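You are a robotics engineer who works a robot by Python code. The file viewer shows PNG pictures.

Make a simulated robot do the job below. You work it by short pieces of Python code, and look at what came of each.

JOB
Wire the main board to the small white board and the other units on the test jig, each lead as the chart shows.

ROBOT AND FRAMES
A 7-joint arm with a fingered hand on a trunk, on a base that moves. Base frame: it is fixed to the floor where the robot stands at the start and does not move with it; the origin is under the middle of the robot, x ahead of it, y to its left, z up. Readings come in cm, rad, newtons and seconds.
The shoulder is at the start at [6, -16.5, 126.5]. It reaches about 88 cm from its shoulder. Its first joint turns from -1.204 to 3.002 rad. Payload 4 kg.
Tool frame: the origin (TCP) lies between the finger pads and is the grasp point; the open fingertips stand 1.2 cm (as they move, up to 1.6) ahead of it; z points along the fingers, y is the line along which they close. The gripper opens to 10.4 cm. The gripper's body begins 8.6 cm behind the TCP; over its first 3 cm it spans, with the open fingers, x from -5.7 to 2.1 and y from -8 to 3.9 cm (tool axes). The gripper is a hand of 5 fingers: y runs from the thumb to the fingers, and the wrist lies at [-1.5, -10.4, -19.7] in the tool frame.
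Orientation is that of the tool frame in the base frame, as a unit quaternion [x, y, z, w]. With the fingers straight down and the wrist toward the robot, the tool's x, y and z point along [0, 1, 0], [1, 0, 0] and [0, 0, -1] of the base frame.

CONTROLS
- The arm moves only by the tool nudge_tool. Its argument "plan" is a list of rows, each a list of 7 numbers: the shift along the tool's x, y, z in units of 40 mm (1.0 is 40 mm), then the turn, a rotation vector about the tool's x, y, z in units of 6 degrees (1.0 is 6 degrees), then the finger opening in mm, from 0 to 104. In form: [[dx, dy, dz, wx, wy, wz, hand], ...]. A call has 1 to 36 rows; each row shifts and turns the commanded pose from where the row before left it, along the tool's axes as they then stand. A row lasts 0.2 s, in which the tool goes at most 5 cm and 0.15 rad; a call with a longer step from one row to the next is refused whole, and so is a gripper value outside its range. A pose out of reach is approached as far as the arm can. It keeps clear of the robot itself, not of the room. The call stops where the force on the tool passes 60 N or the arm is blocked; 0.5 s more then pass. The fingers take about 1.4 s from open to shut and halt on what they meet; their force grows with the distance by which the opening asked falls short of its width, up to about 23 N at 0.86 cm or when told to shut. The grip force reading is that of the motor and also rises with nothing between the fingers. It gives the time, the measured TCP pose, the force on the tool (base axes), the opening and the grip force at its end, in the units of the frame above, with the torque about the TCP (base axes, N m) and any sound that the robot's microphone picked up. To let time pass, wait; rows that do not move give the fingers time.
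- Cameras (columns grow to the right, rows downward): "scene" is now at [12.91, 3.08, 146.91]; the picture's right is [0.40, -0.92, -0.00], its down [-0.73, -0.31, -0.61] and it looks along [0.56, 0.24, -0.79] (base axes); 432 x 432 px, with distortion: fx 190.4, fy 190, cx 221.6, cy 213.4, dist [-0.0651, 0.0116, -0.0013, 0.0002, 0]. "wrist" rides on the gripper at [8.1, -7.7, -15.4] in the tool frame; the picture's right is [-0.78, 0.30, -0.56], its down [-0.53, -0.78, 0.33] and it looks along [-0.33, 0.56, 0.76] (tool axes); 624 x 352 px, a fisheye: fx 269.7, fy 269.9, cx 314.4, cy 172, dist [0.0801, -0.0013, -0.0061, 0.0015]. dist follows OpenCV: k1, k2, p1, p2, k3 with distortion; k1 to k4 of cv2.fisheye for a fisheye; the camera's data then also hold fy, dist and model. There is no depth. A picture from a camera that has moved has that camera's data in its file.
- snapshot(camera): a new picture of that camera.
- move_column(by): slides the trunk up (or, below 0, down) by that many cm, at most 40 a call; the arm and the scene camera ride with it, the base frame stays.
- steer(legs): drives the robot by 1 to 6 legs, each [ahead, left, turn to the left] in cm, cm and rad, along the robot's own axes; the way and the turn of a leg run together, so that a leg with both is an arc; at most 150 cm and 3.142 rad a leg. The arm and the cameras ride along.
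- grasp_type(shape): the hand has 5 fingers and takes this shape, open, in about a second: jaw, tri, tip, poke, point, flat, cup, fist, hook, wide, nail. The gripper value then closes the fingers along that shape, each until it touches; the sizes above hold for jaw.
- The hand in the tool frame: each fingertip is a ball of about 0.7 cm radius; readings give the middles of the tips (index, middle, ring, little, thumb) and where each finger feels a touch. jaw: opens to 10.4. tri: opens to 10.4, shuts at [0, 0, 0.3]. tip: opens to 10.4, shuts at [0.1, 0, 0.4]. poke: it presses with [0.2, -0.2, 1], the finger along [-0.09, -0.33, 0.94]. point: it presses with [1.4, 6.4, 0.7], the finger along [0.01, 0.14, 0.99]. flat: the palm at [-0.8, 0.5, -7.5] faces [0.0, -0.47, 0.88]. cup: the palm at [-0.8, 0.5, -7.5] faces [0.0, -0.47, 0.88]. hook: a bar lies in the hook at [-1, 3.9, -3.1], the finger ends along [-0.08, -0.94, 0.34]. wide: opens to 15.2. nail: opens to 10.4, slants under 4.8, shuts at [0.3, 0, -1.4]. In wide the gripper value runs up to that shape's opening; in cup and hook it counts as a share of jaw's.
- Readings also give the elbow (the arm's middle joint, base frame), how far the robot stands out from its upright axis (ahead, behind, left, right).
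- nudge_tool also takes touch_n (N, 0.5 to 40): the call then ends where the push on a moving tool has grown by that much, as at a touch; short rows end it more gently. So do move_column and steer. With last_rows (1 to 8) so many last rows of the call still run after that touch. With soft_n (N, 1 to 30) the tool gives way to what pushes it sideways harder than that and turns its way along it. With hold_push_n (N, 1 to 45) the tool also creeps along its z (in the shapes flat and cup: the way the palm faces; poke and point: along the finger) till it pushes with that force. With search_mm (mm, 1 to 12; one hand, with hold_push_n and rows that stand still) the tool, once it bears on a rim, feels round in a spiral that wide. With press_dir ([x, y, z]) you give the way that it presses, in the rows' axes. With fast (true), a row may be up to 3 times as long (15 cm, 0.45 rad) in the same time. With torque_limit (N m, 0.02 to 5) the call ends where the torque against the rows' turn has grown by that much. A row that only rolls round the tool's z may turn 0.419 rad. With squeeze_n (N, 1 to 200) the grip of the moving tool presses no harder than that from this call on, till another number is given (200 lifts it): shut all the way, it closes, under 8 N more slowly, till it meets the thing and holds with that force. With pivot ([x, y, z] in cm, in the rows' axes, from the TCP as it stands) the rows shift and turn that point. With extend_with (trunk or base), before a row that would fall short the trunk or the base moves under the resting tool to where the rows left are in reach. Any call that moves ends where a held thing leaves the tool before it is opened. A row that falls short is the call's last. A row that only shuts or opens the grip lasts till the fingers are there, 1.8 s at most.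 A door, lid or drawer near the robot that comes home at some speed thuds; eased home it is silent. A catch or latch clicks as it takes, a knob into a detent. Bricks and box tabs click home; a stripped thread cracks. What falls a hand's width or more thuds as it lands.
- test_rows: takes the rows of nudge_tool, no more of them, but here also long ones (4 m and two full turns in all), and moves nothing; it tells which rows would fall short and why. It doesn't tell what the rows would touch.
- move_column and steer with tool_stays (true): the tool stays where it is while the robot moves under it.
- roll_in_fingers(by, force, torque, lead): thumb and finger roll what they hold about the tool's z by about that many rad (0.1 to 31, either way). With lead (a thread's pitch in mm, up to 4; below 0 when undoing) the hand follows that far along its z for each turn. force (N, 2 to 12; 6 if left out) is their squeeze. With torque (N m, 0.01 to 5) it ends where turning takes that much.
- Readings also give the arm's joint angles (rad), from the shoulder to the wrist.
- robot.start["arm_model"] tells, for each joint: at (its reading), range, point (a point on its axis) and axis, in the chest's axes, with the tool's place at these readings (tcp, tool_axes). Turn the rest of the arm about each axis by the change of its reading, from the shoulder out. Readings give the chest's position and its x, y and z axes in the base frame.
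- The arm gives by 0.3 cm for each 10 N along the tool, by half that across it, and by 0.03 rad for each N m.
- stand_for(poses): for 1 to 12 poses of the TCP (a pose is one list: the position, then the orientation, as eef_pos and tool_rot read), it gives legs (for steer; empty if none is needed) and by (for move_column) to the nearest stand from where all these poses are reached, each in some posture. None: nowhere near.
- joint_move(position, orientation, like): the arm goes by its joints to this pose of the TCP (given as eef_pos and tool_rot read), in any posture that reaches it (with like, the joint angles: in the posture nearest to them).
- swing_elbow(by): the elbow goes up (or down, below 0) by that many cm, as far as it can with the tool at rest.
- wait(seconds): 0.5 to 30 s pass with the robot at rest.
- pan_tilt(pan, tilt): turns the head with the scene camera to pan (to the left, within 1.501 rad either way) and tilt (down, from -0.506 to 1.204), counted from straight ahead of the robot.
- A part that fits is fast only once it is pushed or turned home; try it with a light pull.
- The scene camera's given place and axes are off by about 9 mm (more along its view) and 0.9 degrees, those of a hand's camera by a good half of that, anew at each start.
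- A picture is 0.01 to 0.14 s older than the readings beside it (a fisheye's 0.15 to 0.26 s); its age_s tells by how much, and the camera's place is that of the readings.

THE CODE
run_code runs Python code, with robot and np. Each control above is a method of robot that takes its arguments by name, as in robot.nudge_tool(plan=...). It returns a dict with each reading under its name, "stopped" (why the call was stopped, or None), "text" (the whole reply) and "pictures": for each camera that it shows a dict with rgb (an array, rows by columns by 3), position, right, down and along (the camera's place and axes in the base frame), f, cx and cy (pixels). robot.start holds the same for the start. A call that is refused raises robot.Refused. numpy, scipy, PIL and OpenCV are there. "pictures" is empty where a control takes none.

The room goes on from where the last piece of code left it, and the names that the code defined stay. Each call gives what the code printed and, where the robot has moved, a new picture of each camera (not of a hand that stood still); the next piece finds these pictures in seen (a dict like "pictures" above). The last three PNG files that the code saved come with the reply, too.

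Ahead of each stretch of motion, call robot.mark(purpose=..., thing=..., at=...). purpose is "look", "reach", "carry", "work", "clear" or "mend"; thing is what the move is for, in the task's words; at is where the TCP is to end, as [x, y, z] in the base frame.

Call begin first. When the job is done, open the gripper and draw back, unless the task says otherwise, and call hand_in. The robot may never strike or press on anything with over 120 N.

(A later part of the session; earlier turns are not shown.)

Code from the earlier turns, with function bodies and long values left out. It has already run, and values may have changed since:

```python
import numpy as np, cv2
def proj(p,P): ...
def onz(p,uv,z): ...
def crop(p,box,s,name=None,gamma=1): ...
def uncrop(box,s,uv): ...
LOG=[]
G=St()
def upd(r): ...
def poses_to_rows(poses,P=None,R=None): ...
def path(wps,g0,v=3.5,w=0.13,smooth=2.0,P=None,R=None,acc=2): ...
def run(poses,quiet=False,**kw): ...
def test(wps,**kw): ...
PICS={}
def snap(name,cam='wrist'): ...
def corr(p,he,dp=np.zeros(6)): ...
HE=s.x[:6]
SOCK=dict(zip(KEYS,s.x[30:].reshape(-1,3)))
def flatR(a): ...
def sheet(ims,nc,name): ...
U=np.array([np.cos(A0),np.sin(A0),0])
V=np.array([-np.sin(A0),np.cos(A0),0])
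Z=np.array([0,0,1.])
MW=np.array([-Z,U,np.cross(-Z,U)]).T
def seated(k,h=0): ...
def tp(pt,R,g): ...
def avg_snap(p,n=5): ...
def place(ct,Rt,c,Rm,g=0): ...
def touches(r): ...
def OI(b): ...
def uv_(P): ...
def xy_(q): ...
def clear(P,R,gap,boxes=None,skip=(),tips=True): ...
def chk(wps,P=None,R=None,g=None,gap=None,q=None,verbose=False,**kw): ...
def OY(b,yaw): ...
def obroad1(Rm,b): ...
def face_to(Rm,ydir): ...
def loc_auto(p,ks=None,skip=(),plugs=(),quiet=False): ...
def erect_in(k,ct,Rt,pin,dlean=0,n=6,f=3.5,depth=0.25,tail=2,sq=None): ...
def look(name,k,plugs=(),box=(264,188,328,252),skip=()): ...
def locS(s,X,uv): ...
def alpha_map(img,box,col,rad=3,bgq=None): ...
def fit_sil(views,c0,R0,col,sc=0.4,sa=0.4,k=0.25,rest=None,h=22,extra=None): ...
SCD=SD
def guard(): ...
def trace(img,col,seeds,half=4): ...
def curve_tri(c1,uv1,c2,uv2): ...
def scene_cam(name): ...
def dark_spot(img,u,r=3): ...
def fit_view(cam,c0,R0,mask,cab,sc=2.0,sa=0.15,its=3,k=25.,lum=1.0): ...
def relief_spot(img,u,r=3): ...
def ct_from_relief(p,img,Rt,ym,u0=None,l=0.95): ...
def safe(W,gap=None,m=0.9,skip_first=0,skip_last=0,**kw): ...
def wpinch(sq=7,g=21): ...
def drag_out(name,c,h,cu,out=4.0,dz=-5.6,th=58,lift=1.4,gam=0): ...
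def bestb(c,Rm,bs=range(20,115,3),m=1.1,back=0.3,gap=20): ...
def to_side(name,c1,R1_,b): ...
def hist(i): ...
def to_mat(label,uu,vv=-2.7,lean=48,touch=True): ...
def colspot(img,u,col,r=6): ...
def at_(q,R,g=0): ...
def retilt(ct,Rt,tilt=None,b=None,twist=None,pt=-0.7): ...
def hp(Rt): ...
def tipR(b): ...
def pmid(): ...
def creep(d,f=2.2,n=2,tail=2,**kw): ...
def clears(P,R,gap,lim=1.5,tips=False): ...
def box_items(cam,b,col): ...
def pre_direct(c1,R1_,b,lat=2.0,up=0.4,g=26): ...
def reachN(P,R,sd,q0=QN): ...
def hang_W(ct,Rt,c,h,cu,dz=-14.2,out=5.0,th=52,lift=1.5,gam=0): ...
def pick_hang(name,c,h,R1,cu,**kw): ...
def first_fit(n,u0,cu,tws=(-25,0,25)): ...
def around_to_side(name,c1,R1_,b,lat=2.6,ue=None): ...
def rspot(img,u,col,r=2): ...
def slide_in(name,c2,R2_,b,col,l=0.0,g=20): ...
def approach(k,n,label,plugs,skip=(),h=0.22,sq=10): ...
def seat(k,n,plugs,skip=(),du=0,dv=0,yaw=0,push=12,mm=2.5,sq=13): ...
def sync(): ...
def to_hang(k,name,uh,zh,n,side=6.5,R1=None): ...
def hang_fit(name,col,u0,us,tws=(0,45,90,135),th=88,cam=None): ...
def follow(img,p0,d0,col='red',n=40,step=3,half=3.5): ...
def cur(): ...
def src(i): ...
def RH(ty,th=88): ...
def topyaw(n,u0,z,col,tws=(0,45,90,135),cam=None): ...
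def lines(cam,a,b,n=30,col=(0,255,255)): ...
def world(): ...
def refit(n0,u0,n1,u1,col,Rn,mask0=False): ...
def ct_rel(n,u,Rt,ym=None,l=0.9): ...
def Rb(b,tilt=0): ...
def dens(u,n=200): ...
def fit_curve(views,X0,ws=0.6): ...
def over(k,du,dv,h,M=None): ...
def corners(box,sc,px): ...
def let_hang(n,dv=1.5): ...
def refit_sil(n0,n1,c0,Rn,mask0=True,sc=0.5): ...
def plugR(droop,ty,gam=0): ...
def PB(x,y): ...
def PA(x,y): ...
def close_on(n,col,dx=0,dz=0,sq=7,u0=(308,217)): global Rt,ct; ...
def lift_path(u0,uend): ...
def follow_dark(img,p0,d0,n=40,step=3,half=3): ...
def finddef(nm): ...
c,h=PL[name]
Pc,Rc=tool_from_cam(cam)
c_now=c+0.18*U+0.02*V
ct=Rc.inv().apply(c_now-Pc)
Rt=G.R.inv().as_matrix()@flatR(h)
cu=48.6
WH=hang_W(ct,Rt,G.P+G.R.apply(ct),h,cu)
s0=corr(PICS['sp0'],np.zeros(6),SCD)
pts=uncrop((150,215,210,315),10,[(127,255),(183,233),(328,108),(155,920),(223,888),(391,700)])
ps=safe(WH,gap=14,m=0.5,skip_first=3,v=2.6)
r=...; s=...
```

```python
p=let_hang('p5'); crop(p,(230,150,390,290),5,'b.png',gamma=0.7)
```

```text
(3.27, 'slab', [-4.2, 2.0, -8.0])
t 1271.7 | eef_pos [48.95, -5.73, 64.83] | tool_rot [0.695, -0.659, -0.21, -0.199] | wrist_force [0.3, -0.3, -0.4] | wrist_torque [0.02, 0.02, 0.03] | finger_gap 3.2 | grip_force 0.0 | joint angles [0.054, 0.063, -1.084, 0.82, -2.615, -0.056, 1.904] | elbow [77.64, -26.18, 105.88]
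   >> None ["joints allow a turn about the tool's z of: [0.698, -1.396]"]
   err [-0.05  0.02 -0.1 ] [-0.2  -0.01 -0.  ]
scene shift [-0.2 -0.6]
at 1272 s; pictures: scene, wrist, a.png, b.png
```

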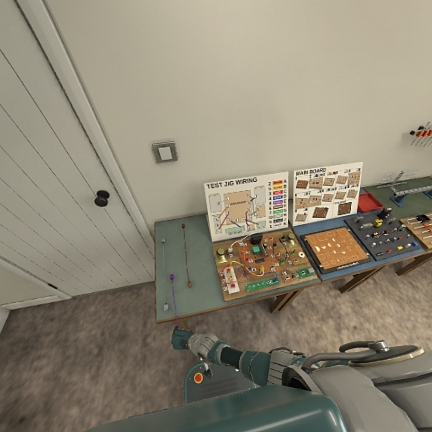

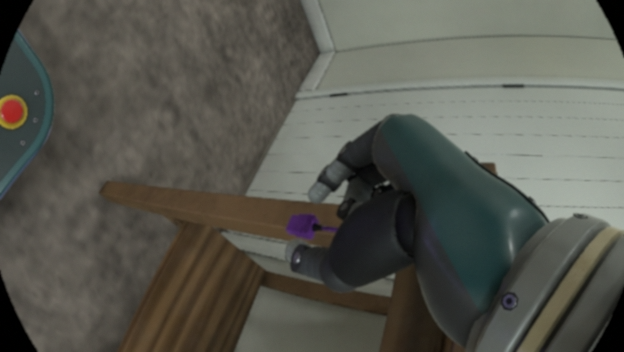

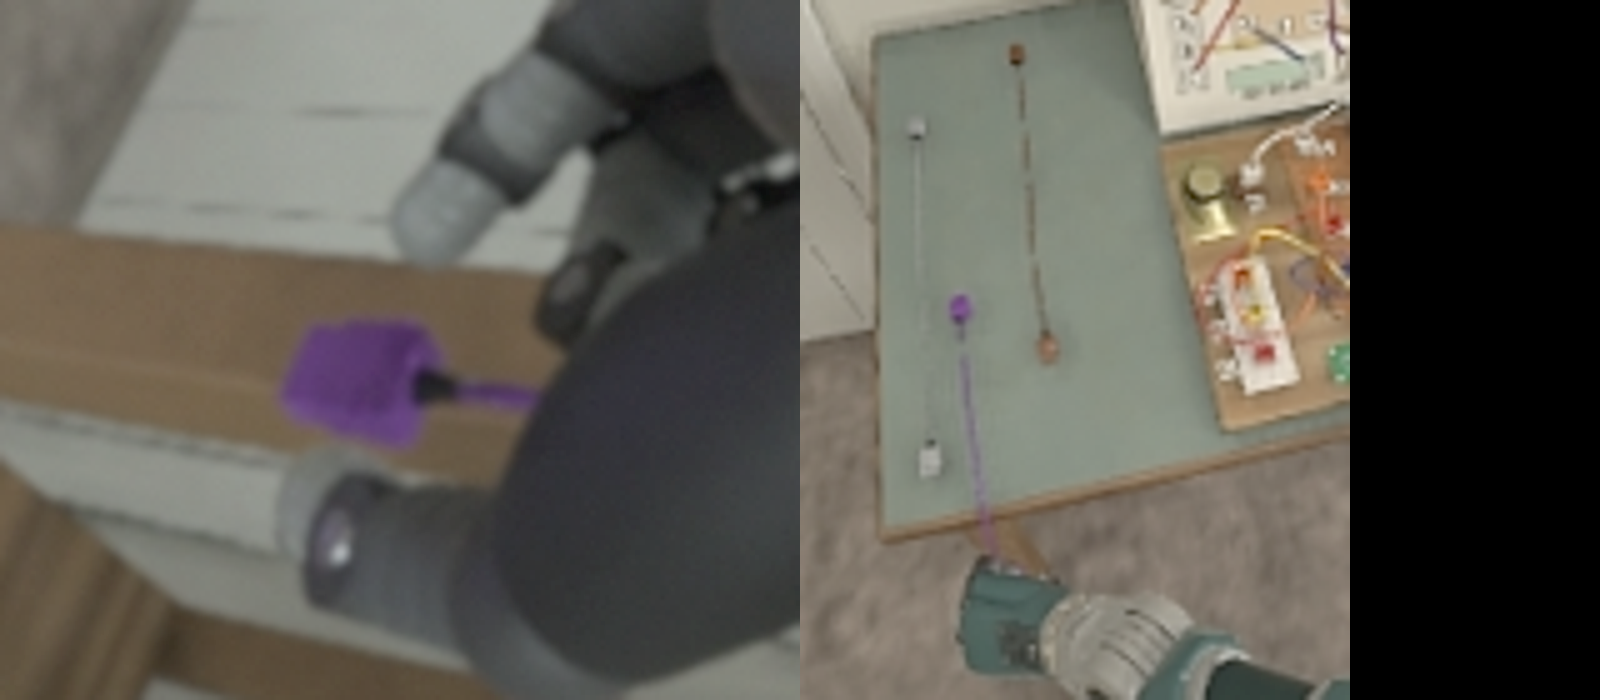

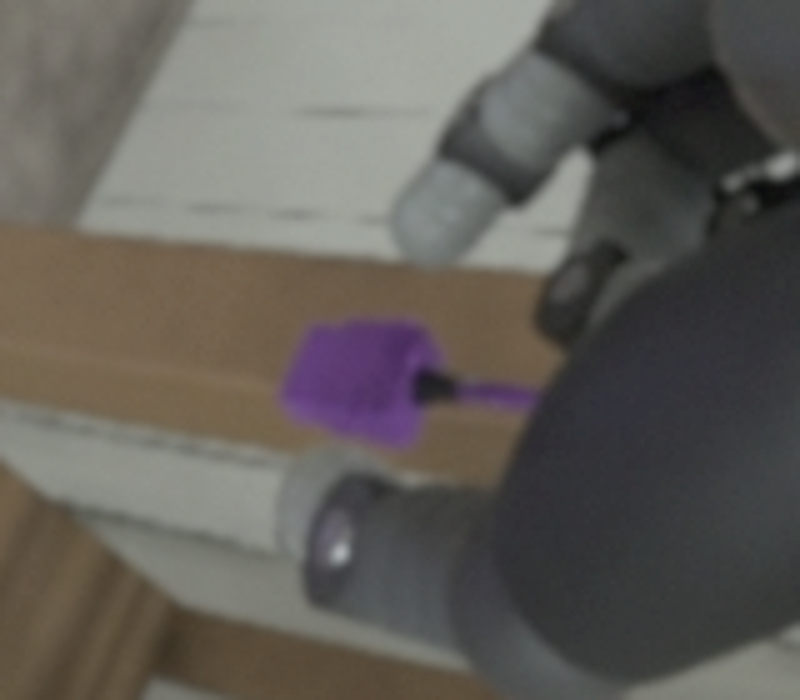

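```python
c1,R1_=first_fit('p5',(303.5,226.5),cu-0.2)
q=uv_(c1); sync(); Rn=face_to(RH(-3,89),V); r=around_to_side('purple',xy_([cu-0.15,-7.1,q[2]]),Rn,25)
if r:
    p=snap('tmp'); p=snap('p6'); crop(p,(230,150,390,290),6,'b.png',gamma=0.7); print(proj(corr(p,HE),c1+0.9*Z)[0])
```

```text
-25 [48.25 -6.51 63.66] droop 87 gam 149 t-yaw -5 t_z -0.04 3.62
0 [48.26 -6.52 63.67] droop 87 gam 149 t-yaw -4 t_z -0.04 3.59
25 [48.25 -6.5  63.66] droop 87 gam 148 t-yaw -4 t_z -0.04 3.61
4.5 [3.64, 4.17, 4.37, 4.27, 4.12, 4.05, 4.09, 3.93, 3.53, 2.97, 2.58, 2.48, 2.04, 1.52, 1.42, 1.42] [-0.24, 0.46, 0.66, 1.16, 1.58, 2.14, 2.49, 2.58, 2.1, 1.58, 1.64, 1.84, 2.02, 2.15, 1.99, 1.7] every row is in reach
rows 16 clear [3.64, 4.17, 4.37, 4.27, 4.12, 4.05, 4.09, 3.93, 3.53, 2.97, 2.58, 2.48, 2.04, 1.52, 1.42, 1.42] min (1.42, 'slab', [0.8, 2.0, -8.0]) arm (8.8, 'slab') ik 0.0 margin 0.23 q [-0.16 -0.17 -0.28  0.83 -2.07  0.02  2.42]
t 1275.8 | eef_pos [51.42, -4.58, 64.48] | tool_rot [0.004, 0.976, -0.006, -0.218] | wrist_force [-0.7, -0.3, 0.6] | wrist_torque [0.02, -0.01, 0.01] | finger_gap 2.45 | grip_force 0.0 | joint angles [-0.127, -0.091, -0.476, 0.831, -1.492, -0.077, 2.042] | elbow [73.52, -31.57, 106.11]
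   >> None ["joints allow a turn about the tool's z of: [0.349, 0.0]"]
   err [-0.1   0.17  0.06] [0.23 0.18 0.01]
[269.15 198.13]
at 1276 s; pictures: scene, wrist, a.png, b.png
```

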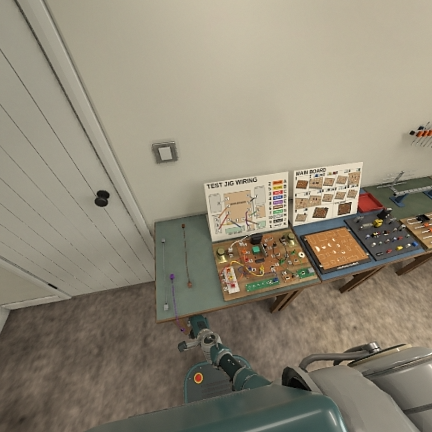

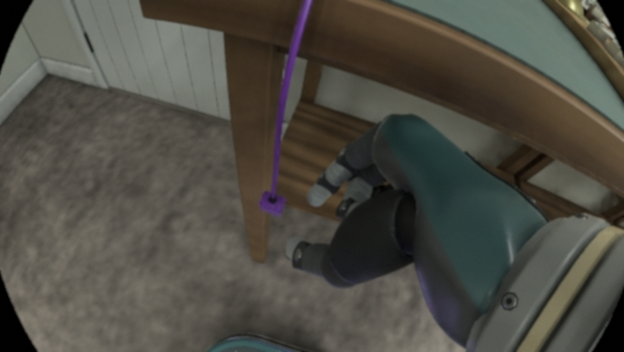

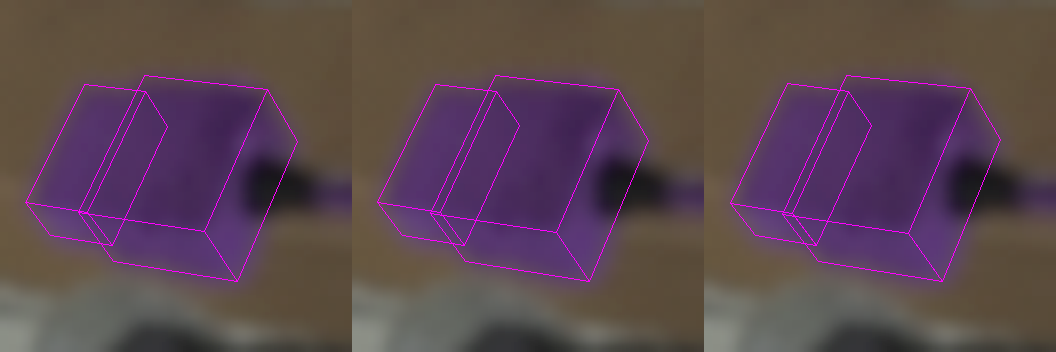

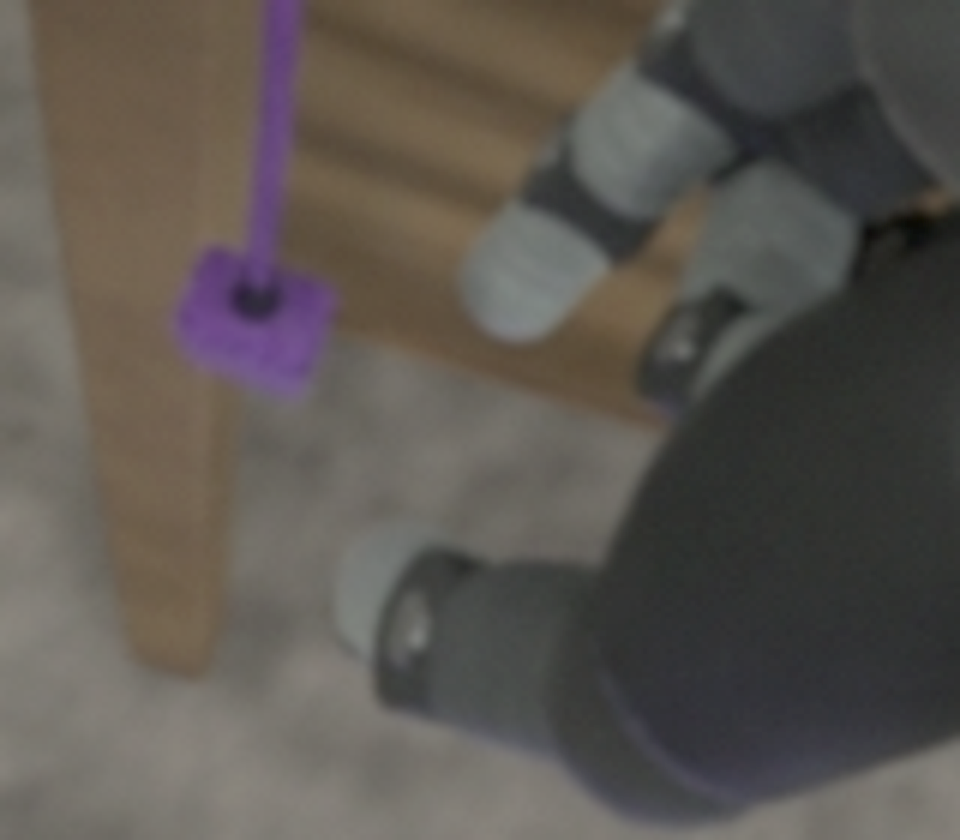

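```python
c2,R2_,c3,R3=refit('p5',(316.5,227),'p6',(272.5,200),'purple',Rn,mask0=True)
for b in (18,22,25): print(b,clear(*tp(c2,obroad1(face_to(RH(-3,89),V),b),20)),clears(*tp(SOCK['E']+0.9*Z,OI(b),7),lim=1.5))
```

```text
[316.48 226.85] [271.89 199.86] [48.43 -6.71 63.83] [array([0. , 1.2]), array([-1.2,  0.2])]
[48.39 -6.73 63.82] droop 81 gam 159 t-yaw -5 t_z -0.14 3.71140163225452
single [48.49 -6.53 63.88] droop 86 gam -180 t-yaw -3 t_z -0.07 2.975690664158972
18 (1.04, 'leg1', [0.6, 3.3, -3.4]) {}
22 (1.06, 'leg1', [0.6, 3.3, -3.4]) {}
25 (1.07, 'leg1', [0.6, 3.3, -3.4]) {}
at 1276 s; pictures: a.png
```

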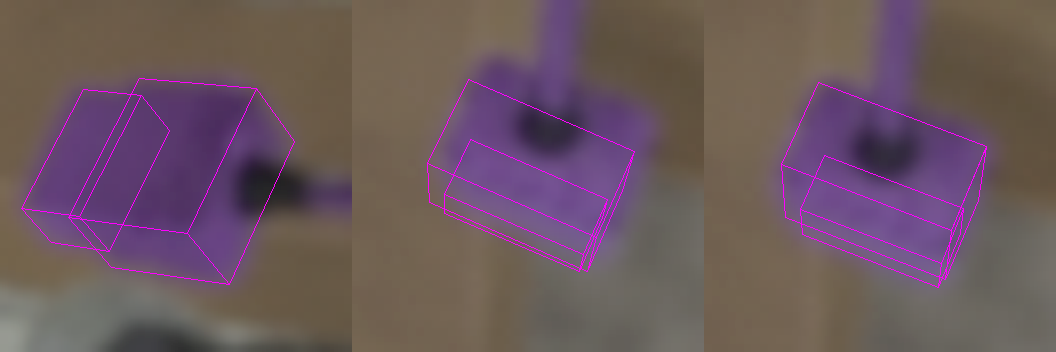

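```python
c2=xy_([48.47,-6.72,63.85]); R2_=face_to(RH(-3,89),V); print(clears(*tp(c2,obroad1(R2_,22),20)))
out=slide_in('p7',c2,R2_,22,'purple',l=-0.1)
if out:
    ct,Rt=out; u=rspot(avg_snap(PICS['p7'],3),(308,215),'purple',4); print(u,ct_rel('p7',u,Rt))
```

```text
{'slab': (1.2, [0.7, 1.2, -8.5]), 'leg1': (1.05, [0.6, 3.3, -3.4])}
rows 5 clear [1.27, 1.19, 1.09, 1.05, 1.04] every row is in reach OK
t 1277.3 | eef_pos [49.04, -4.45, 64.39] | tool_rot [0.004, 0.982, -0.008, -0.188] | wrist_force [0.5, 0.0, 0.2] | wrist_torque [0.02, -0.02, -0.01] | finger_gap 2.21 | grip_force 0.1 | joint angles [-0.054, -0.094, -0.682, 0.771, -1.288, -0.244, 1.983] | elbow [73.12, -29.61, 106.22]
   >> None ["joints allow a turn about the tool's z of: [0.349, -0.175]"]
   err [ 0.14 -0.09  0.08] [ 0.01 -0.33  0.03]
ct [ 0.29 -0.    0.61] pin in plug [-0.1   0.33  0.07]
[304.56 214.49] (array([ 0.33, -0.07,  0.46]), array([ 0.02,  0.33, -0.  ]))
at 1277 s; pictures: scene, wrist, a.png
```

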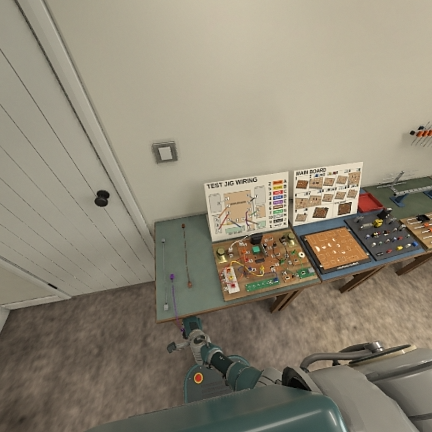

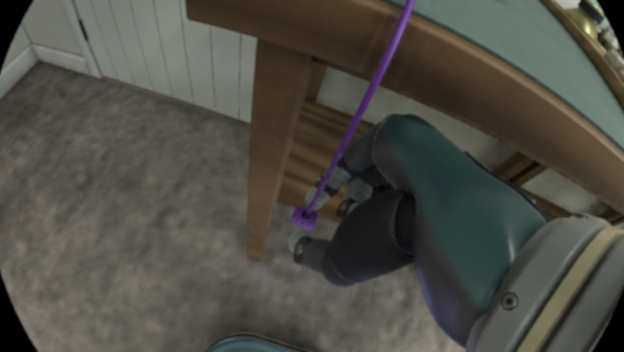

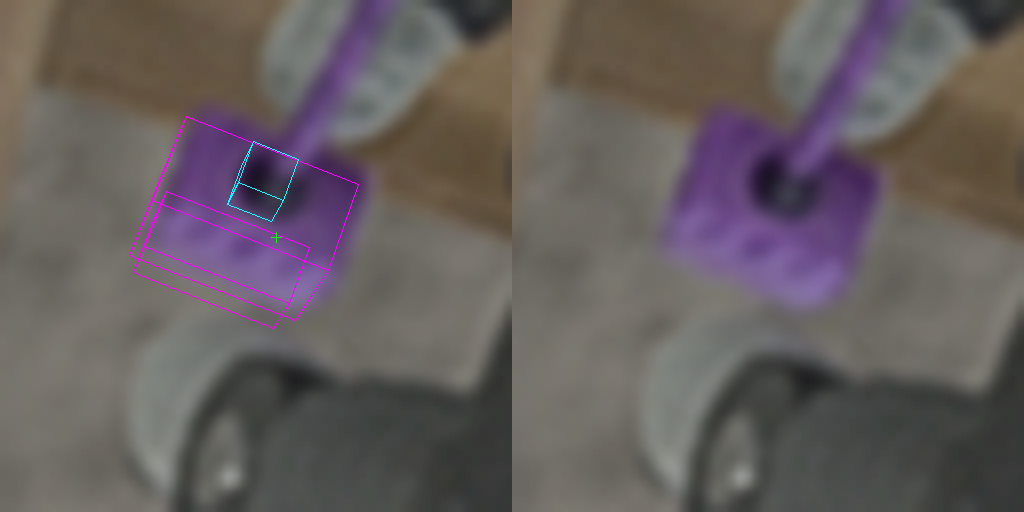

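```python
print(ct_rel('p7',(306,215.1),Rt))
Rt=Rb(22); close_on('p8','purple',dx=0.17,dz=0.0)
```

```text
(array([ 0.23, -0.07,  0.43]), array([ 0.01,  0.23, -0.  ]))
t 1278.8 | eef_pos [48.92, -4.33, 64.29] | tool_rot [0.005, 0.982, -0.01, -0.19] | wrist_force [-0.9, 0.2, 0.3] | wrist_torque [-0.04, 0.01, 0.02] | finger_gap 0.75 | grip_force 6.7 | joint angles [-0.042, -0.089, -0.716, 0.763, -1.276, -0.258, 2.005] | elbow [73.56, -29.1, 106.59]
   >> None ['touch: [[0.1, 0.5, 0.39], -, -, -, [0.13, -0.41, 0.28]]', "joints allow a turn about the tool's z of: [0.349, -0.175]"]
[[0.11, 0.98, 0.44], [-0.78, -0.36, -4.95], [-2.46, -0.71, -5.75], [-3.61, -0.78, -6.18], [0.0, -1.15, 0.16]]
[305.64 218.19] ct [-0.01 -0.08  0.83] pin in plug [-0.51  0.13  0.  ] b 22.0 tilt -6.2 twist 4.2
at 1279 s; pictures: scene, wrist, a.png
```

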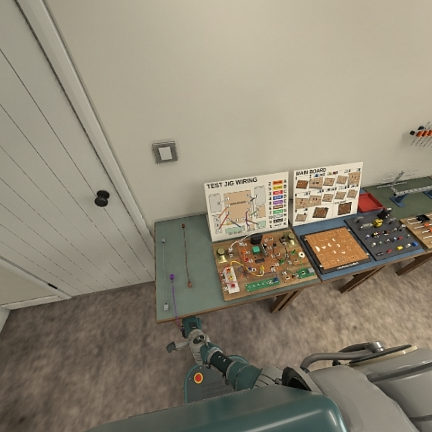

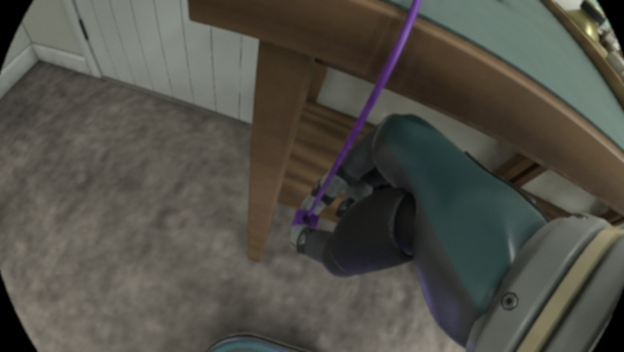

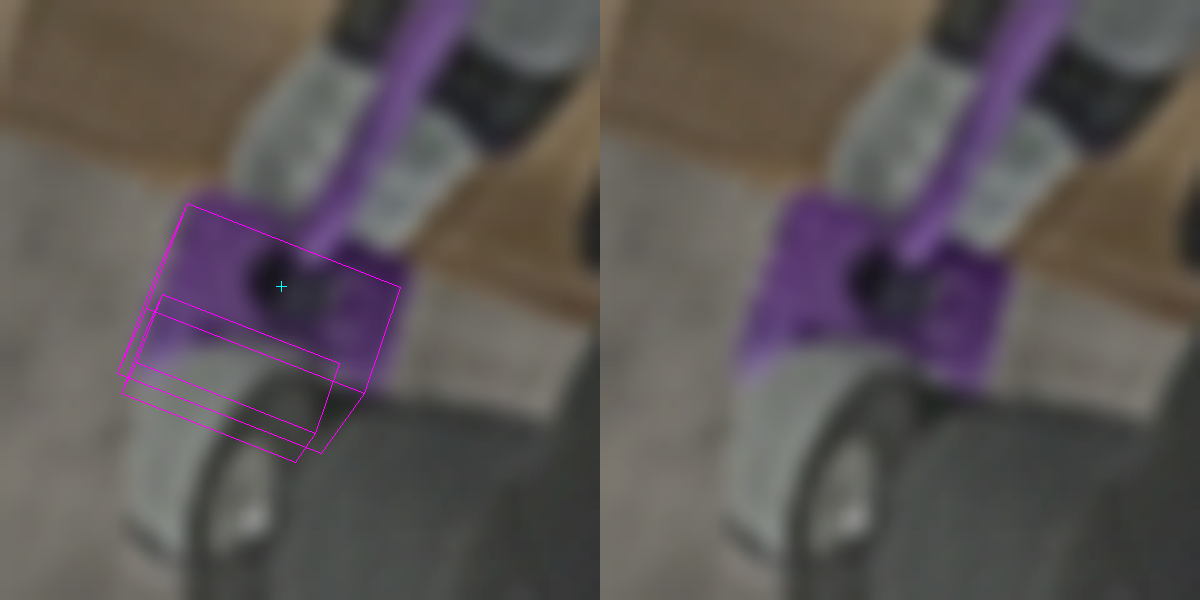

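```python
ct,pp=ct_rel('p8',(306.6,217.8),Rb(22)); print(ct,pp); Rt=retilt(ct,Rb(22),tilt=-4,twist=3)[1]; sync()
for z_,u_ in ((69.5,101.5),(60,98)):
    print('z',z_)
    for ty in (45,55,65,75,90,110):
        print(' ',ty,[(b,)+clear(*tp(xy_([u_,-6.8,z_]),obroad1(face_to(RH(ty,89),V+2*U),b),20))[:2] for b in (20,25,30,35)])
k='8'; hv=place(ct,Rt,seated(k,0.71+0.7),MW); RA=hv[1]
u0=48.5
for top in ((u0+0.5,-16,102),(u0+1,-15,101),(u0+1,-14,99)):
    W=[(G.P-3*V+0.6*Z,G.R,0),(xy_([u0+0.5,-13,78]),OI(28),0),(xy_(top),OI(33),0),(xy_([66,-18.5,97]),OI(33),0),(xy_([88,-18.5,94]),OI(33),0),at_([100,-18.5,92],OI(30)),at_([101.5,-13,90],OI(30)),at_([102,-9.5,89],OI(30))]
    ps=safe(W,gap=7,v=3.0,m=1.0,acc=3); chk(W,gap=7)
    if ps: print(test(W)[:100]); break
```

```text
[-0.01 -0.08  0.7 ] [-0.39  0.09  0.  ]
z 69.5
  45 [(20, -0.31, 'slab'), (25, 0.03, 'slab'), (30, 0.37, 'slab'), (35, 0.72, 'slab')]
  55 [(20, 0.3, 'slab'), (25, 0.68, 'slab'), (30, 1.06, 'slab'), (35, 1.44, 'slab')]
  65 [(20, 0.94, 'slab'), (25, 1.35, 'slab'), (30, 1.76, 'slab'), (35, 2.17, 'slab')]
  75 [(20, 1.6, 'slab'), (25, 2.03, 'slab'), (30, 2.46, 'slab'), (35, 2.88, 'slab')]
  90 [(20, 2.5, 'slab'), (25, 2.89, 'slab'), (30, 3.27, 'slab'), (35, 3.6, 'slab')]
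  110 [(20, 1.39, 'slab'), (25, 1.77, 'slab'), (30, 2.14, 'slab'), (35, 2.51, 'slab')]
z 60
  45 [(20, -4.36, 'slab'), (25, -3.24, 'slab'), (30, -2.75, 'plate'), (35, -2.5, 'slab')]
  55 [(20, -2.63, 'plate'), (25, -2.76, 'plate'), (30, -2.35, 'slab'), (35, -2.5, 'slab')]
  65 [(20, -2.63, 'plate'), (25, -2.34, 'slab'), (30, -2.35, 'slab'), (35, -1.12, 'slab')]
  75 [(20, -2.47, 'slab'), (25, -2.34, 'slab'), (30, -1.14, 'slab'), (35, 0.4, 'slab')]
  90 [(20, -2.16, 'slab'), (25, -0.56, 'slab'), (30, 1.05, 'slab'), (35, 2.64, 'slab')]
  110 [(20, 0.83, 'slab'), (25, 2.33, 'slab'), (30, 3.84, 'slab'), (35, 5.34, 'slab')]
rows 38 clear [1.27, 1.62, 1.82, 2.45, 3.18, 3.88, 4.85, 6.71, 8.97, 9, 9, 9, 9, 9, 9, 9, 9, 9, 9, 9, 9, 9, 9, 9, 9, 9, 9, 9, 9, 9, 9, 9, 9, 9, 9, 9, 9, 9] would fall short: row 27, 28, 29, 30, 31, 32, 33, 34 (row 27: joint 1, 7 at its end (1 is at the shoulder); short by 0.8 cm and 0.0 rad; another posture of the arm reaches the last pose; with extend_w NOT RUN
rows 32 clear [1.37, 1.53, 2.33, 3.18, 3.99, 5.38, 7.82, 9, 9, 9, 9, 9, 9, 9, 9, 9, 9, 9, 9, 9, 9, 9, 9, 9, 9, 9, 9, 9, 9, 9, 9, 9] min (1.37, 'slab', [0.8, 2.0, -8.0]) arm (9.1, 'slab') ik 6.77 margin 0.05 q [ 1.21  1.44 -2.5   1.44  0.78  0.62  1.12]
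rows 37 clear [1.27, 1.62, 1.83, 2.48, 3.21, 3.92, 4.93, 6.81, 8.98, 9, 9, 9, 9, 9, 9, 9, 9, 9, 9, 9, 9, 9, 9, 9, 9, 9, 9, 9, 9, 9, 9, 9, 9, 9, 9, 9, 9] would fall short: row 26, 27, 28, 29, 30, 31, 32, 33 (row 26: joint 1, 7 at its end (1 is at the shoulder); short by 0.5 cm and 0.0 rad; another posture of the arm reaches the last pose; with extend_w NOT RUN
rows 31 clear [1.38, 1.53, 2.36, 3.22, 4.04, 5.52, 8.02, 9, 9, 9, 9, 9, 9, 9, 9, 9, 9, 9, 9, 9, 9, 9, 9, 9, 9, 9, 9, 9, 9, 9, 9] min (1.38, 'slab', [0.8, 2.0, -8.0]) arm (9.2, 'slab') ik 6.69 margin 0.05 q [ 1.21  1.44 -2.5   1.44  0.78  0.62  1.12]
rows 37 clear [1.26, 1.63, 1.82, 2.44, 3.16, 3.85, 4.73, 6.45, 8.52, 9, 9, 9, 9, 9, 9, 9, 9, 9, 9, 9, 9, 9, 9, 9, 9, 9, 9, 9, 9, 9, 9, 9, 9, 9, 9, 9, 9] would fall short: row 26, 27, 28, 29, 30, 31, 32, 33 (row 26: joint 1, 7 at its end (1 is at the shoulder); short by 1.1 cm and 0.0 rad; another posture of the arm reaches the last pose; with extend_w NOT RUN
rows 31 clear [1.37, 1.53, 2.32, 3.17, 3.97, 5.25, 7.57, 9, 9, 9, 9, 9, 9, 9, 9, 9, 9, 9, 9, 9, 9, 9, 9, 9, 9, 9, 9, 9, 9, 9, 9] min (1.37, 'slab', [0.8, 2.0, -8.0]) arm (9.1, 'slab') ik 6.78 margin 0.05 q [ 1.21  1.44 -2.5   1.44  0.78  0.62  1.12]
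at 1279 s; pictures: scene, wrist
```

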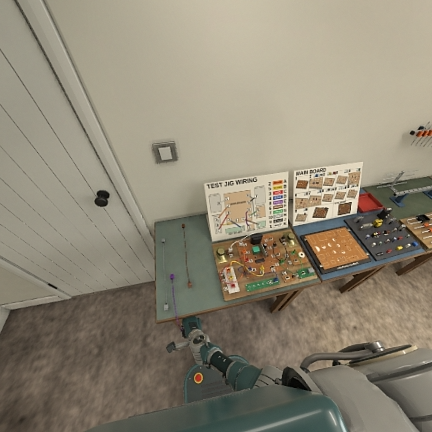

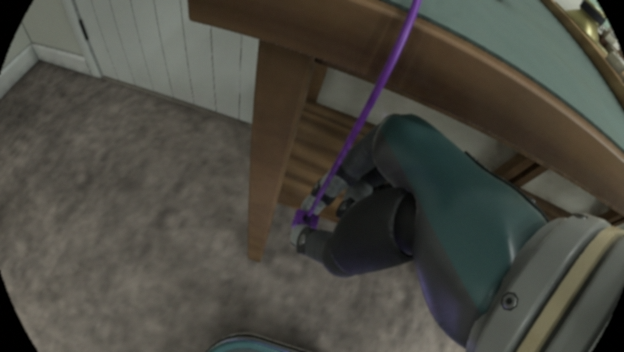

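```python
cands=[]
for yaw in (0,-15,-30,-45):
    for zz in (0,-3):
        W=[(G.P-3*V+0.6*Z,G.R,0),(xy_([u0+0.5,-13,78]),OI(28),0),(xy_([u0+1,-15,100]),OI(33),0),(xy_([64,-18.5,95+zz]),OY(33,yaw*0.5),0),(xy_([82,-18,91+zz]),OY(33,yaw),0),at_([96,-15,89+zz],OY(30,yaw)),at_([102,-9.5,89],OY(30,yaw))]
        ps=path(W,0,v=3.2,acc=3); t=robot.test_rows(plan=poses_to_rows(ps[:36]))['text'].split('\n')[0]; print(yaw,zz,len(ps),t[:150]); chk(W,gap=7,v=3.2)
```

```text
0 0 33 every row is in reach
rows 32 clear [1.36, 1.55, 2.21, 3.0, 3.76, 4.71, 6.65, 8.98, 9, 9, 9, 9, 9, 9, 9, 9, 9, 9, 9, 9, 9, 9, 9, 9, 9, 9, 9, 9, 9, 9, 9, 9] min (1.36, 'slab', [0.8, 2.0, -8.0]) arm (9.1, 'slab') ik 0.0 margin 0.06 q [-0.74  1.17  0.01  1.44 -0.55  0.56  2.03]
0 -3 34 every row is in reach
rows 33 clear [1.36, 1.55, 2.18, 2.97, 3.71, 4.6, 6.45, 8.78, 9, 9, 9, 9, 9, 9, 9, 9, 9, 9, 9, 9, 9, 9, 9, 9, 9, 9, 9, 9, 9, 9, 9, 9, 9] min (1.36, 'slab', [0.8, 2.0, -8.0]) arm (9.1, 'slab') ik 0.0 margin 0.16 q [-0.74  1.19 -0.02  1.44 -0.49  0.55  1.99]
-15 0 33 every row is in reach
rows 32 clear [1.36, 1.55, 2.21, 3.0, 3.76, 4.71, 6.65, 8.98, 9, 9, 9, 9, 9, 9, 9, 9, 9, 9, 9, 9, 9, 9, 9, 9, 9, 9, 9, 9, 9, 9, 9, 9] min (1.36, 'slab', [0.8, 2.0, -8.0]) arm (9.1, 'slab') ik 0.05 margin 0.05 q [-0.79  0.84  0.32  1.58 -1.2   0.53  2.59]
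-15 -3 34 every row is in reach
rows 33 clear [1.36, 1.55, 2.18, 2.97, 3.71, 4.6, 6.45, 8.78, 9, 9, 9, 9, 9, 9, 9, 9, 9, 9, 9, 9, 9, 9, 9, 9, 9, 9, 9, 9, 9, 9, 9, 9, 9] min (1.36, 'slab', [0.8, 2.0, -8.0]) arm (9.1, 'slab') ik 0.0 margin 0.13 q [-0.88  1.06  0.17  1.58 -0.69  0.34  2.27]
-30 0 33 every row is in reach
rows 32 clear [1.36, 1.55, 2.21, 3.0, 3.76, 4.71, 6.65, 8.98, 9, 9, 9, 9, 9, 9, 9, 9, 9, 9, 9, 9, 9, 9, 9, 9, 9, 9, 9, 9, 9, 9, 9, 9] min (1.36, 'slab', [0.8, 2.0, -8.0]) arm (9.1, 'slab') ik 0.69 margin 0.05 q [-0.99  1.09  0.13  1.7   0.71  0.05  1.08]
-30 -3 34 every row is in reach
rows 33 clear [1.36, 1.55, 2.18, 2.97, 3.71, 4.6, 6.45, 8.78, 9, 9, 9, 9, 9, 9, 9, 9, 9, 9, 9, 9, 9, 9, 9, 9, 9, 9, 9, 9, 9, 9, 9, 9, 9] min (1.36, 'slab', [0.8, 2.0, -8.0]) arm (9.1, 'slab') ik 0.0 margin 0.11 q [-0.97  1.02  0.18  1.7  -0.94  0.06  2.67]
-45 0 33 every row is in reach
rows 32 clear [1.36, 1.55, 2.2, 3.0, 3.76, 4.7, 6.64, 8.97, 9, 9, 9, 9, 9, 9, 9, 9, 9, 9, 9, 9, 9, 9, 9, 9, 9, 9, 9, 9, 9, 9, 9, 9] min (1.36, 'slab', [0.8, 2.0, -8.0]) arm (9.1, 'slab') ik 0.19 margin 0.05 q [-1.02  1.23 -0.03  1.81 -0.86 -0.4   2.95]
-45 -3 34 every row is in reach
rows 33 clear [1.36, 1.55, 2.18, 2.97, 3.71, 4.6, 6.44, 8.77, 9, 9, 9, 9, 9, 9, 9, 9, 9, 9, 9, 9, 9, 9, 9, 9, 9, 9, 9, 9, 9, 9, 9, 9, 9] min (1.36, 'slab', [0.8, 2.0, -8.0]) arm (9.1, 'slab') ik 0.0 margin 0.13 q [-1.02  1.16  0.03  1.81 -0.78 -0.34  2.8 ]
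at 1279 s; pictures: scene, wrist
```

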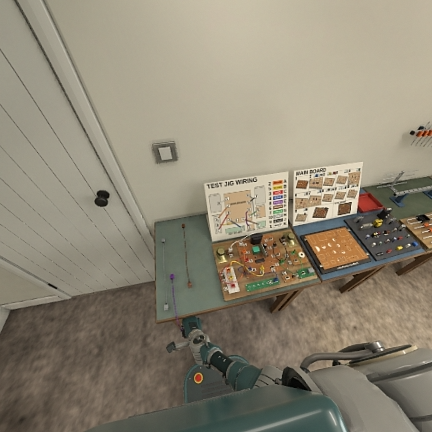

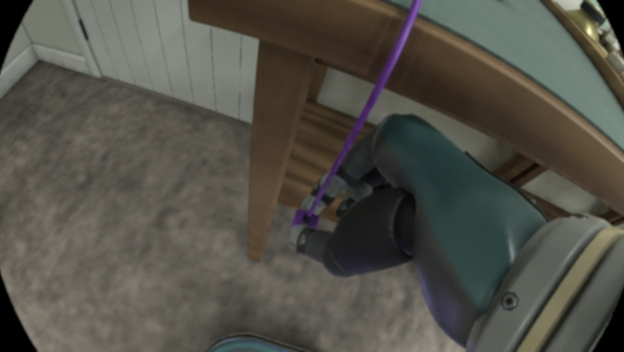

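```python
yaw,zz=0,-3
W=[(G.P-3*V+0.6*Z,G.R,0),(xy_([u0+0.5,-13,78]),OI(28),0),(xy_([u0+1,-15,100]),OI(33),0),(xy_([64,-18.5,95+zz]),OY(33,yaw*0.5),0),(xy_([82,-18,91+zz]),OY(33,yaw),0),at_([96,-15,89+zz],OY(30,yaw)),at_([102,-9.5,88],OY(30,yaw))]
ps=safe(W,gap=7,v=3.1,m=1.0,acc=3)
if ps:
    robot.mark(purpose="carry",thing="purple lead, near plug, to socket 8",at=place(ct,Rt,seated(k,1.4),MW)[0].tolist())
    r=run(ps,touch_n=8); print(r['fingertips']); r=upd(robot.wait(seconds=1.0)); p=snap('tmp'); p=snap('p9'); s=snap('sp9','scene'); sheet([crop(p,(200,100,400,330),4,gamma=0.7),crop(s,(200,240,340,360),7,gamma=0.7)],2,'b.png')
```

```text
rows 35 clear [1.27, 1.62, 1.81, 2.51, 3.24, 3.98, 5.09, 7.09, 9, 9, 9, 9, 9, 9, 9, 9, 9, 9, 9, 9, 9, 9, 9, 9, 9, 9, 9, 9, 9, 9, 9, 9, 9, 9, 9] every row is in reach OK
t 1316.8 | eef_pos [102.59, -4.89, 88.92] | tool_rot [-0.022, 0.965, -0.005, -0.26] | wrist_force [0.6, -0.9, 0.6] | wrist_torque [-0.01, -0.03, -0.03] | finger_gap 0.76 | grip_force 7.0 | joint angles [-0.745, 1.117, 0.044, 1.454, -0.641, 0.564, 2.077] | elbow [108.25, -37.46, 127.65]
   >> None ['touch: [[0.14, 0.45, 0.39], -, -, -, [0.04, -0.57, 0.27]]', "joints allow a turn about the tool's z of: [0.524, -5.411]"]
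   err [-0.08 -0.29  0.31] [ 0.1   0.16 -0.11]
[[0.06, 0.94, 0.45], [-0.78, -0.2, -5.88], [-2.52, -0.38, -6.6], [-3.78, -0.62, -6.97], [-0.05, -0.94, 0.16]]
at 1318 s; pictures: scene, wrist, b.png
```

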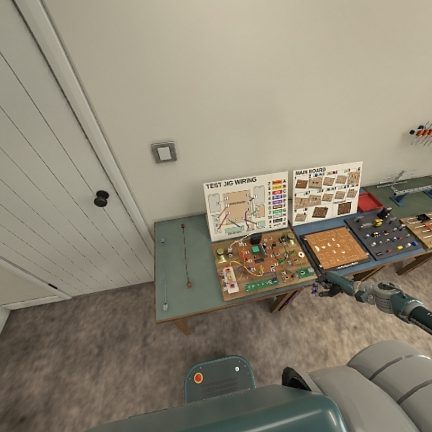

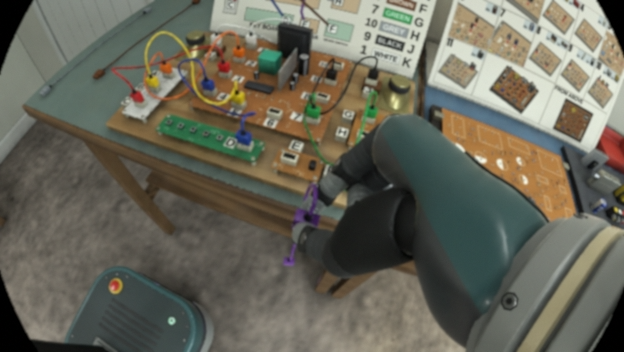

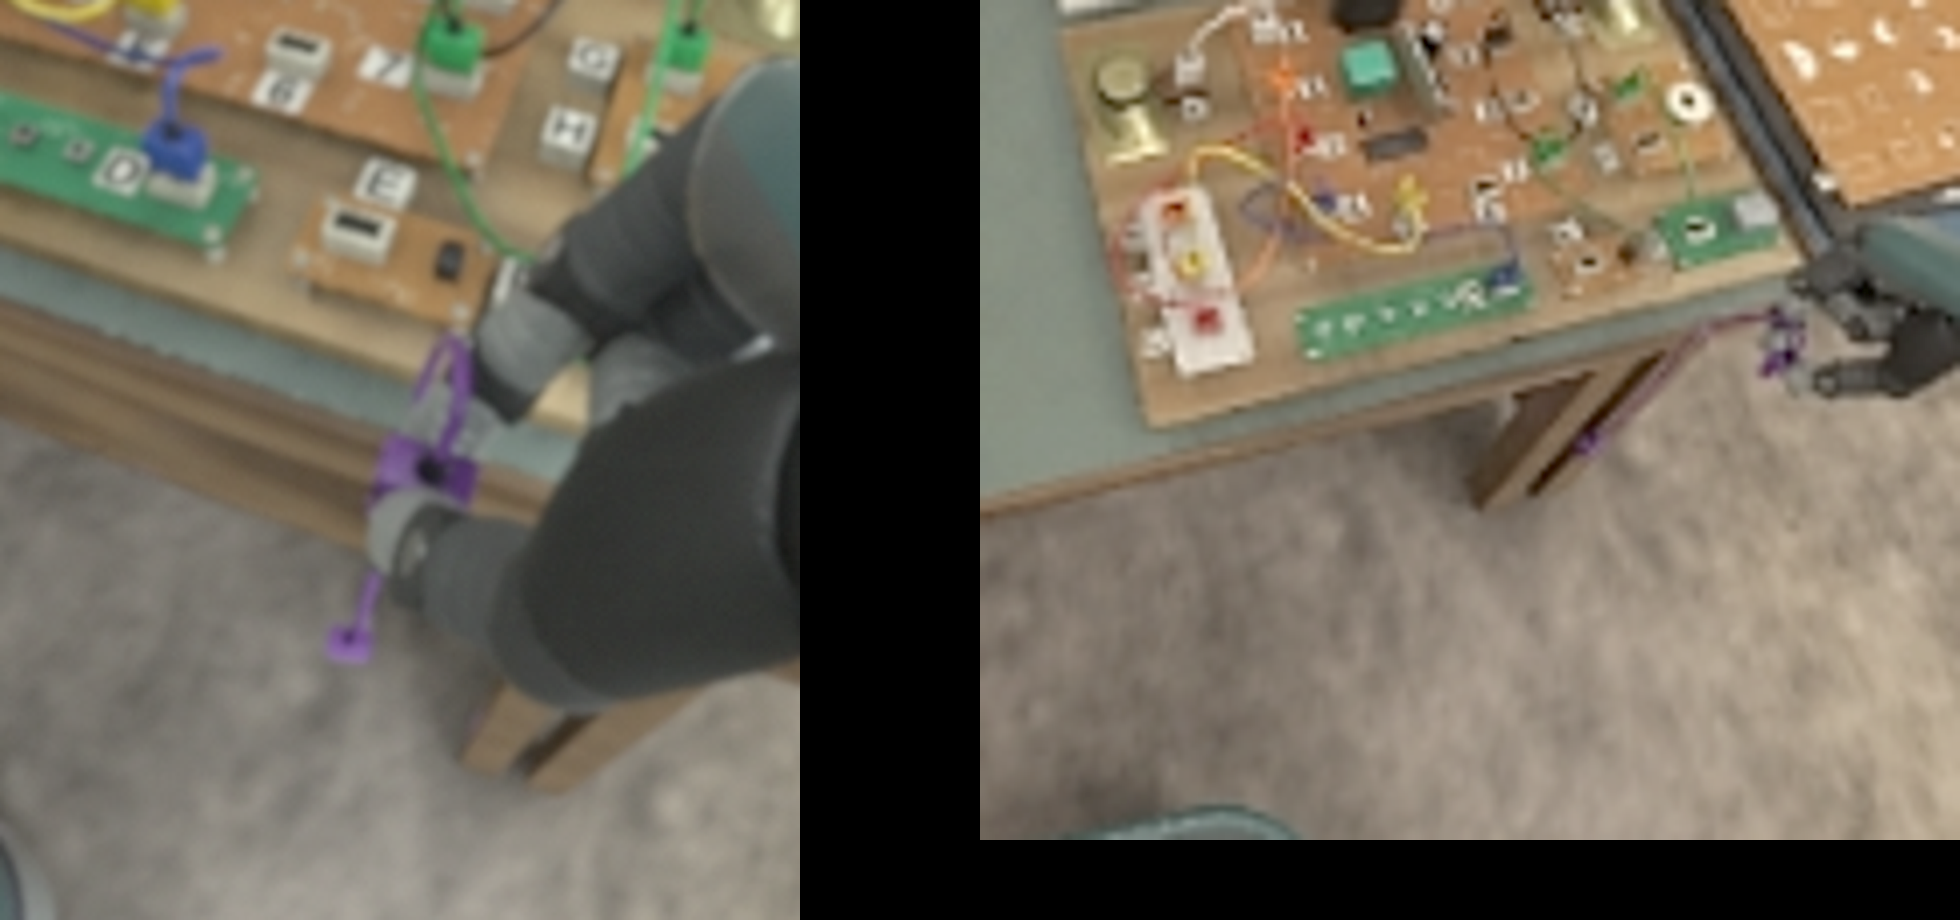

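```python
sync(); hv=place(ct,Rt,seated(k,0.71+0.7),MW); RA=hv[1]
W=[at_([104.5,-7,88.2],OI(28)),at_([105,-1,87.7],OI(26)),at_([102.5,5,87.5],RA),at_([100.2,10.5,86.3],RA),at_([98.5,12.1,84.3],RA),hv]
ps=safe(W,gap=7,v=1.8,acc=3,m=0.9,smooth=1.5); chk(W,gap=7); print(test(W+[place(ct,Rt,seated(k,-0.3),MW)])[:200])
if ps:
    r=run(ps,touch_n=5); print(r['fingertips']); p=snap('tmp'); p=look('p10',k,plugs=[],box=(264,184,344,264)); s=snap('sp10','scene'); crop(s,(250,240,330,320),10,'b.png',gamma=0.7)
```

```text
rows 18 clear [9, 8.93, 7.98, 6.78, 5.81, 5.22, 5.02, 5.01, 5.26, 5.6, 5.19, 4.29, 3.57, 2.94, 2.4, 2.1, 1.72, 1.48] every row is in reach OK
rows 10 clear [9, 7.51, 5.64, 5.11, 5.25, 5.19, 3.65, 2.21, 2.03, 1.48] min (1.48, 'S8', [0.0, -1.2, 0.4]) arm (13.1, 'switch') ik 0.0 margin 0.47 q [ 0.25  0.87 -0.63  1.04 -1.2   0.44  2.5 ]
every row is in reach
fingertips at the last pose, as now bent (base frame): [[97.1, 17.6, 81.9], [100.2, 16.1, 87.3], [102.1, 15.9, 87.4], [103.4, 15.7, 87.3], [97.3, 15.7, 81.9]]
t 1331.2 | eef_pos [97.49, 16.67, 83.96] | tool_rot [-0.005, 0.981, 0.034, -0.19] | wrist_force [0.1, -0.1, -0.9] | wrist_torque [-0.01, 0.0, 0.03] | finger_gap 0.76 | grip_force 7.1 | joint angles [0.253, 0.902, -0.679, 1.077, -1.161, 0.403, 2.51] | elbow [103.32, -21.65, 118.79]
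   >> None ['touch: [[0.0, 0.52, 0.42], -, -, -, [-0.02, -0.44, 0.33]]', "joints allow a turn about the tool's z of: [0.0, -0.698]"]
   err [ 0.04 -0.02  0.06] [-0.06 -0.07  0.13]
[[0.06, 0.94, 0.45], [-0.78, -0.2, -5.88], [-2.52, -0.38, -6.6], [-3.78, -0.62, -6.97], [-0.05, -0.94, 0.16]]
loc d [ 0.17 -0.13 -0.14] {'6': 0.1, '10': 0.1, 'H': 0.1}
nose [ 0.06 -0.02  0.65] pinch over socket [0.18 0.07 2.35]
at 1331 s; pictures: scene, wrist, a.png, b.png
```

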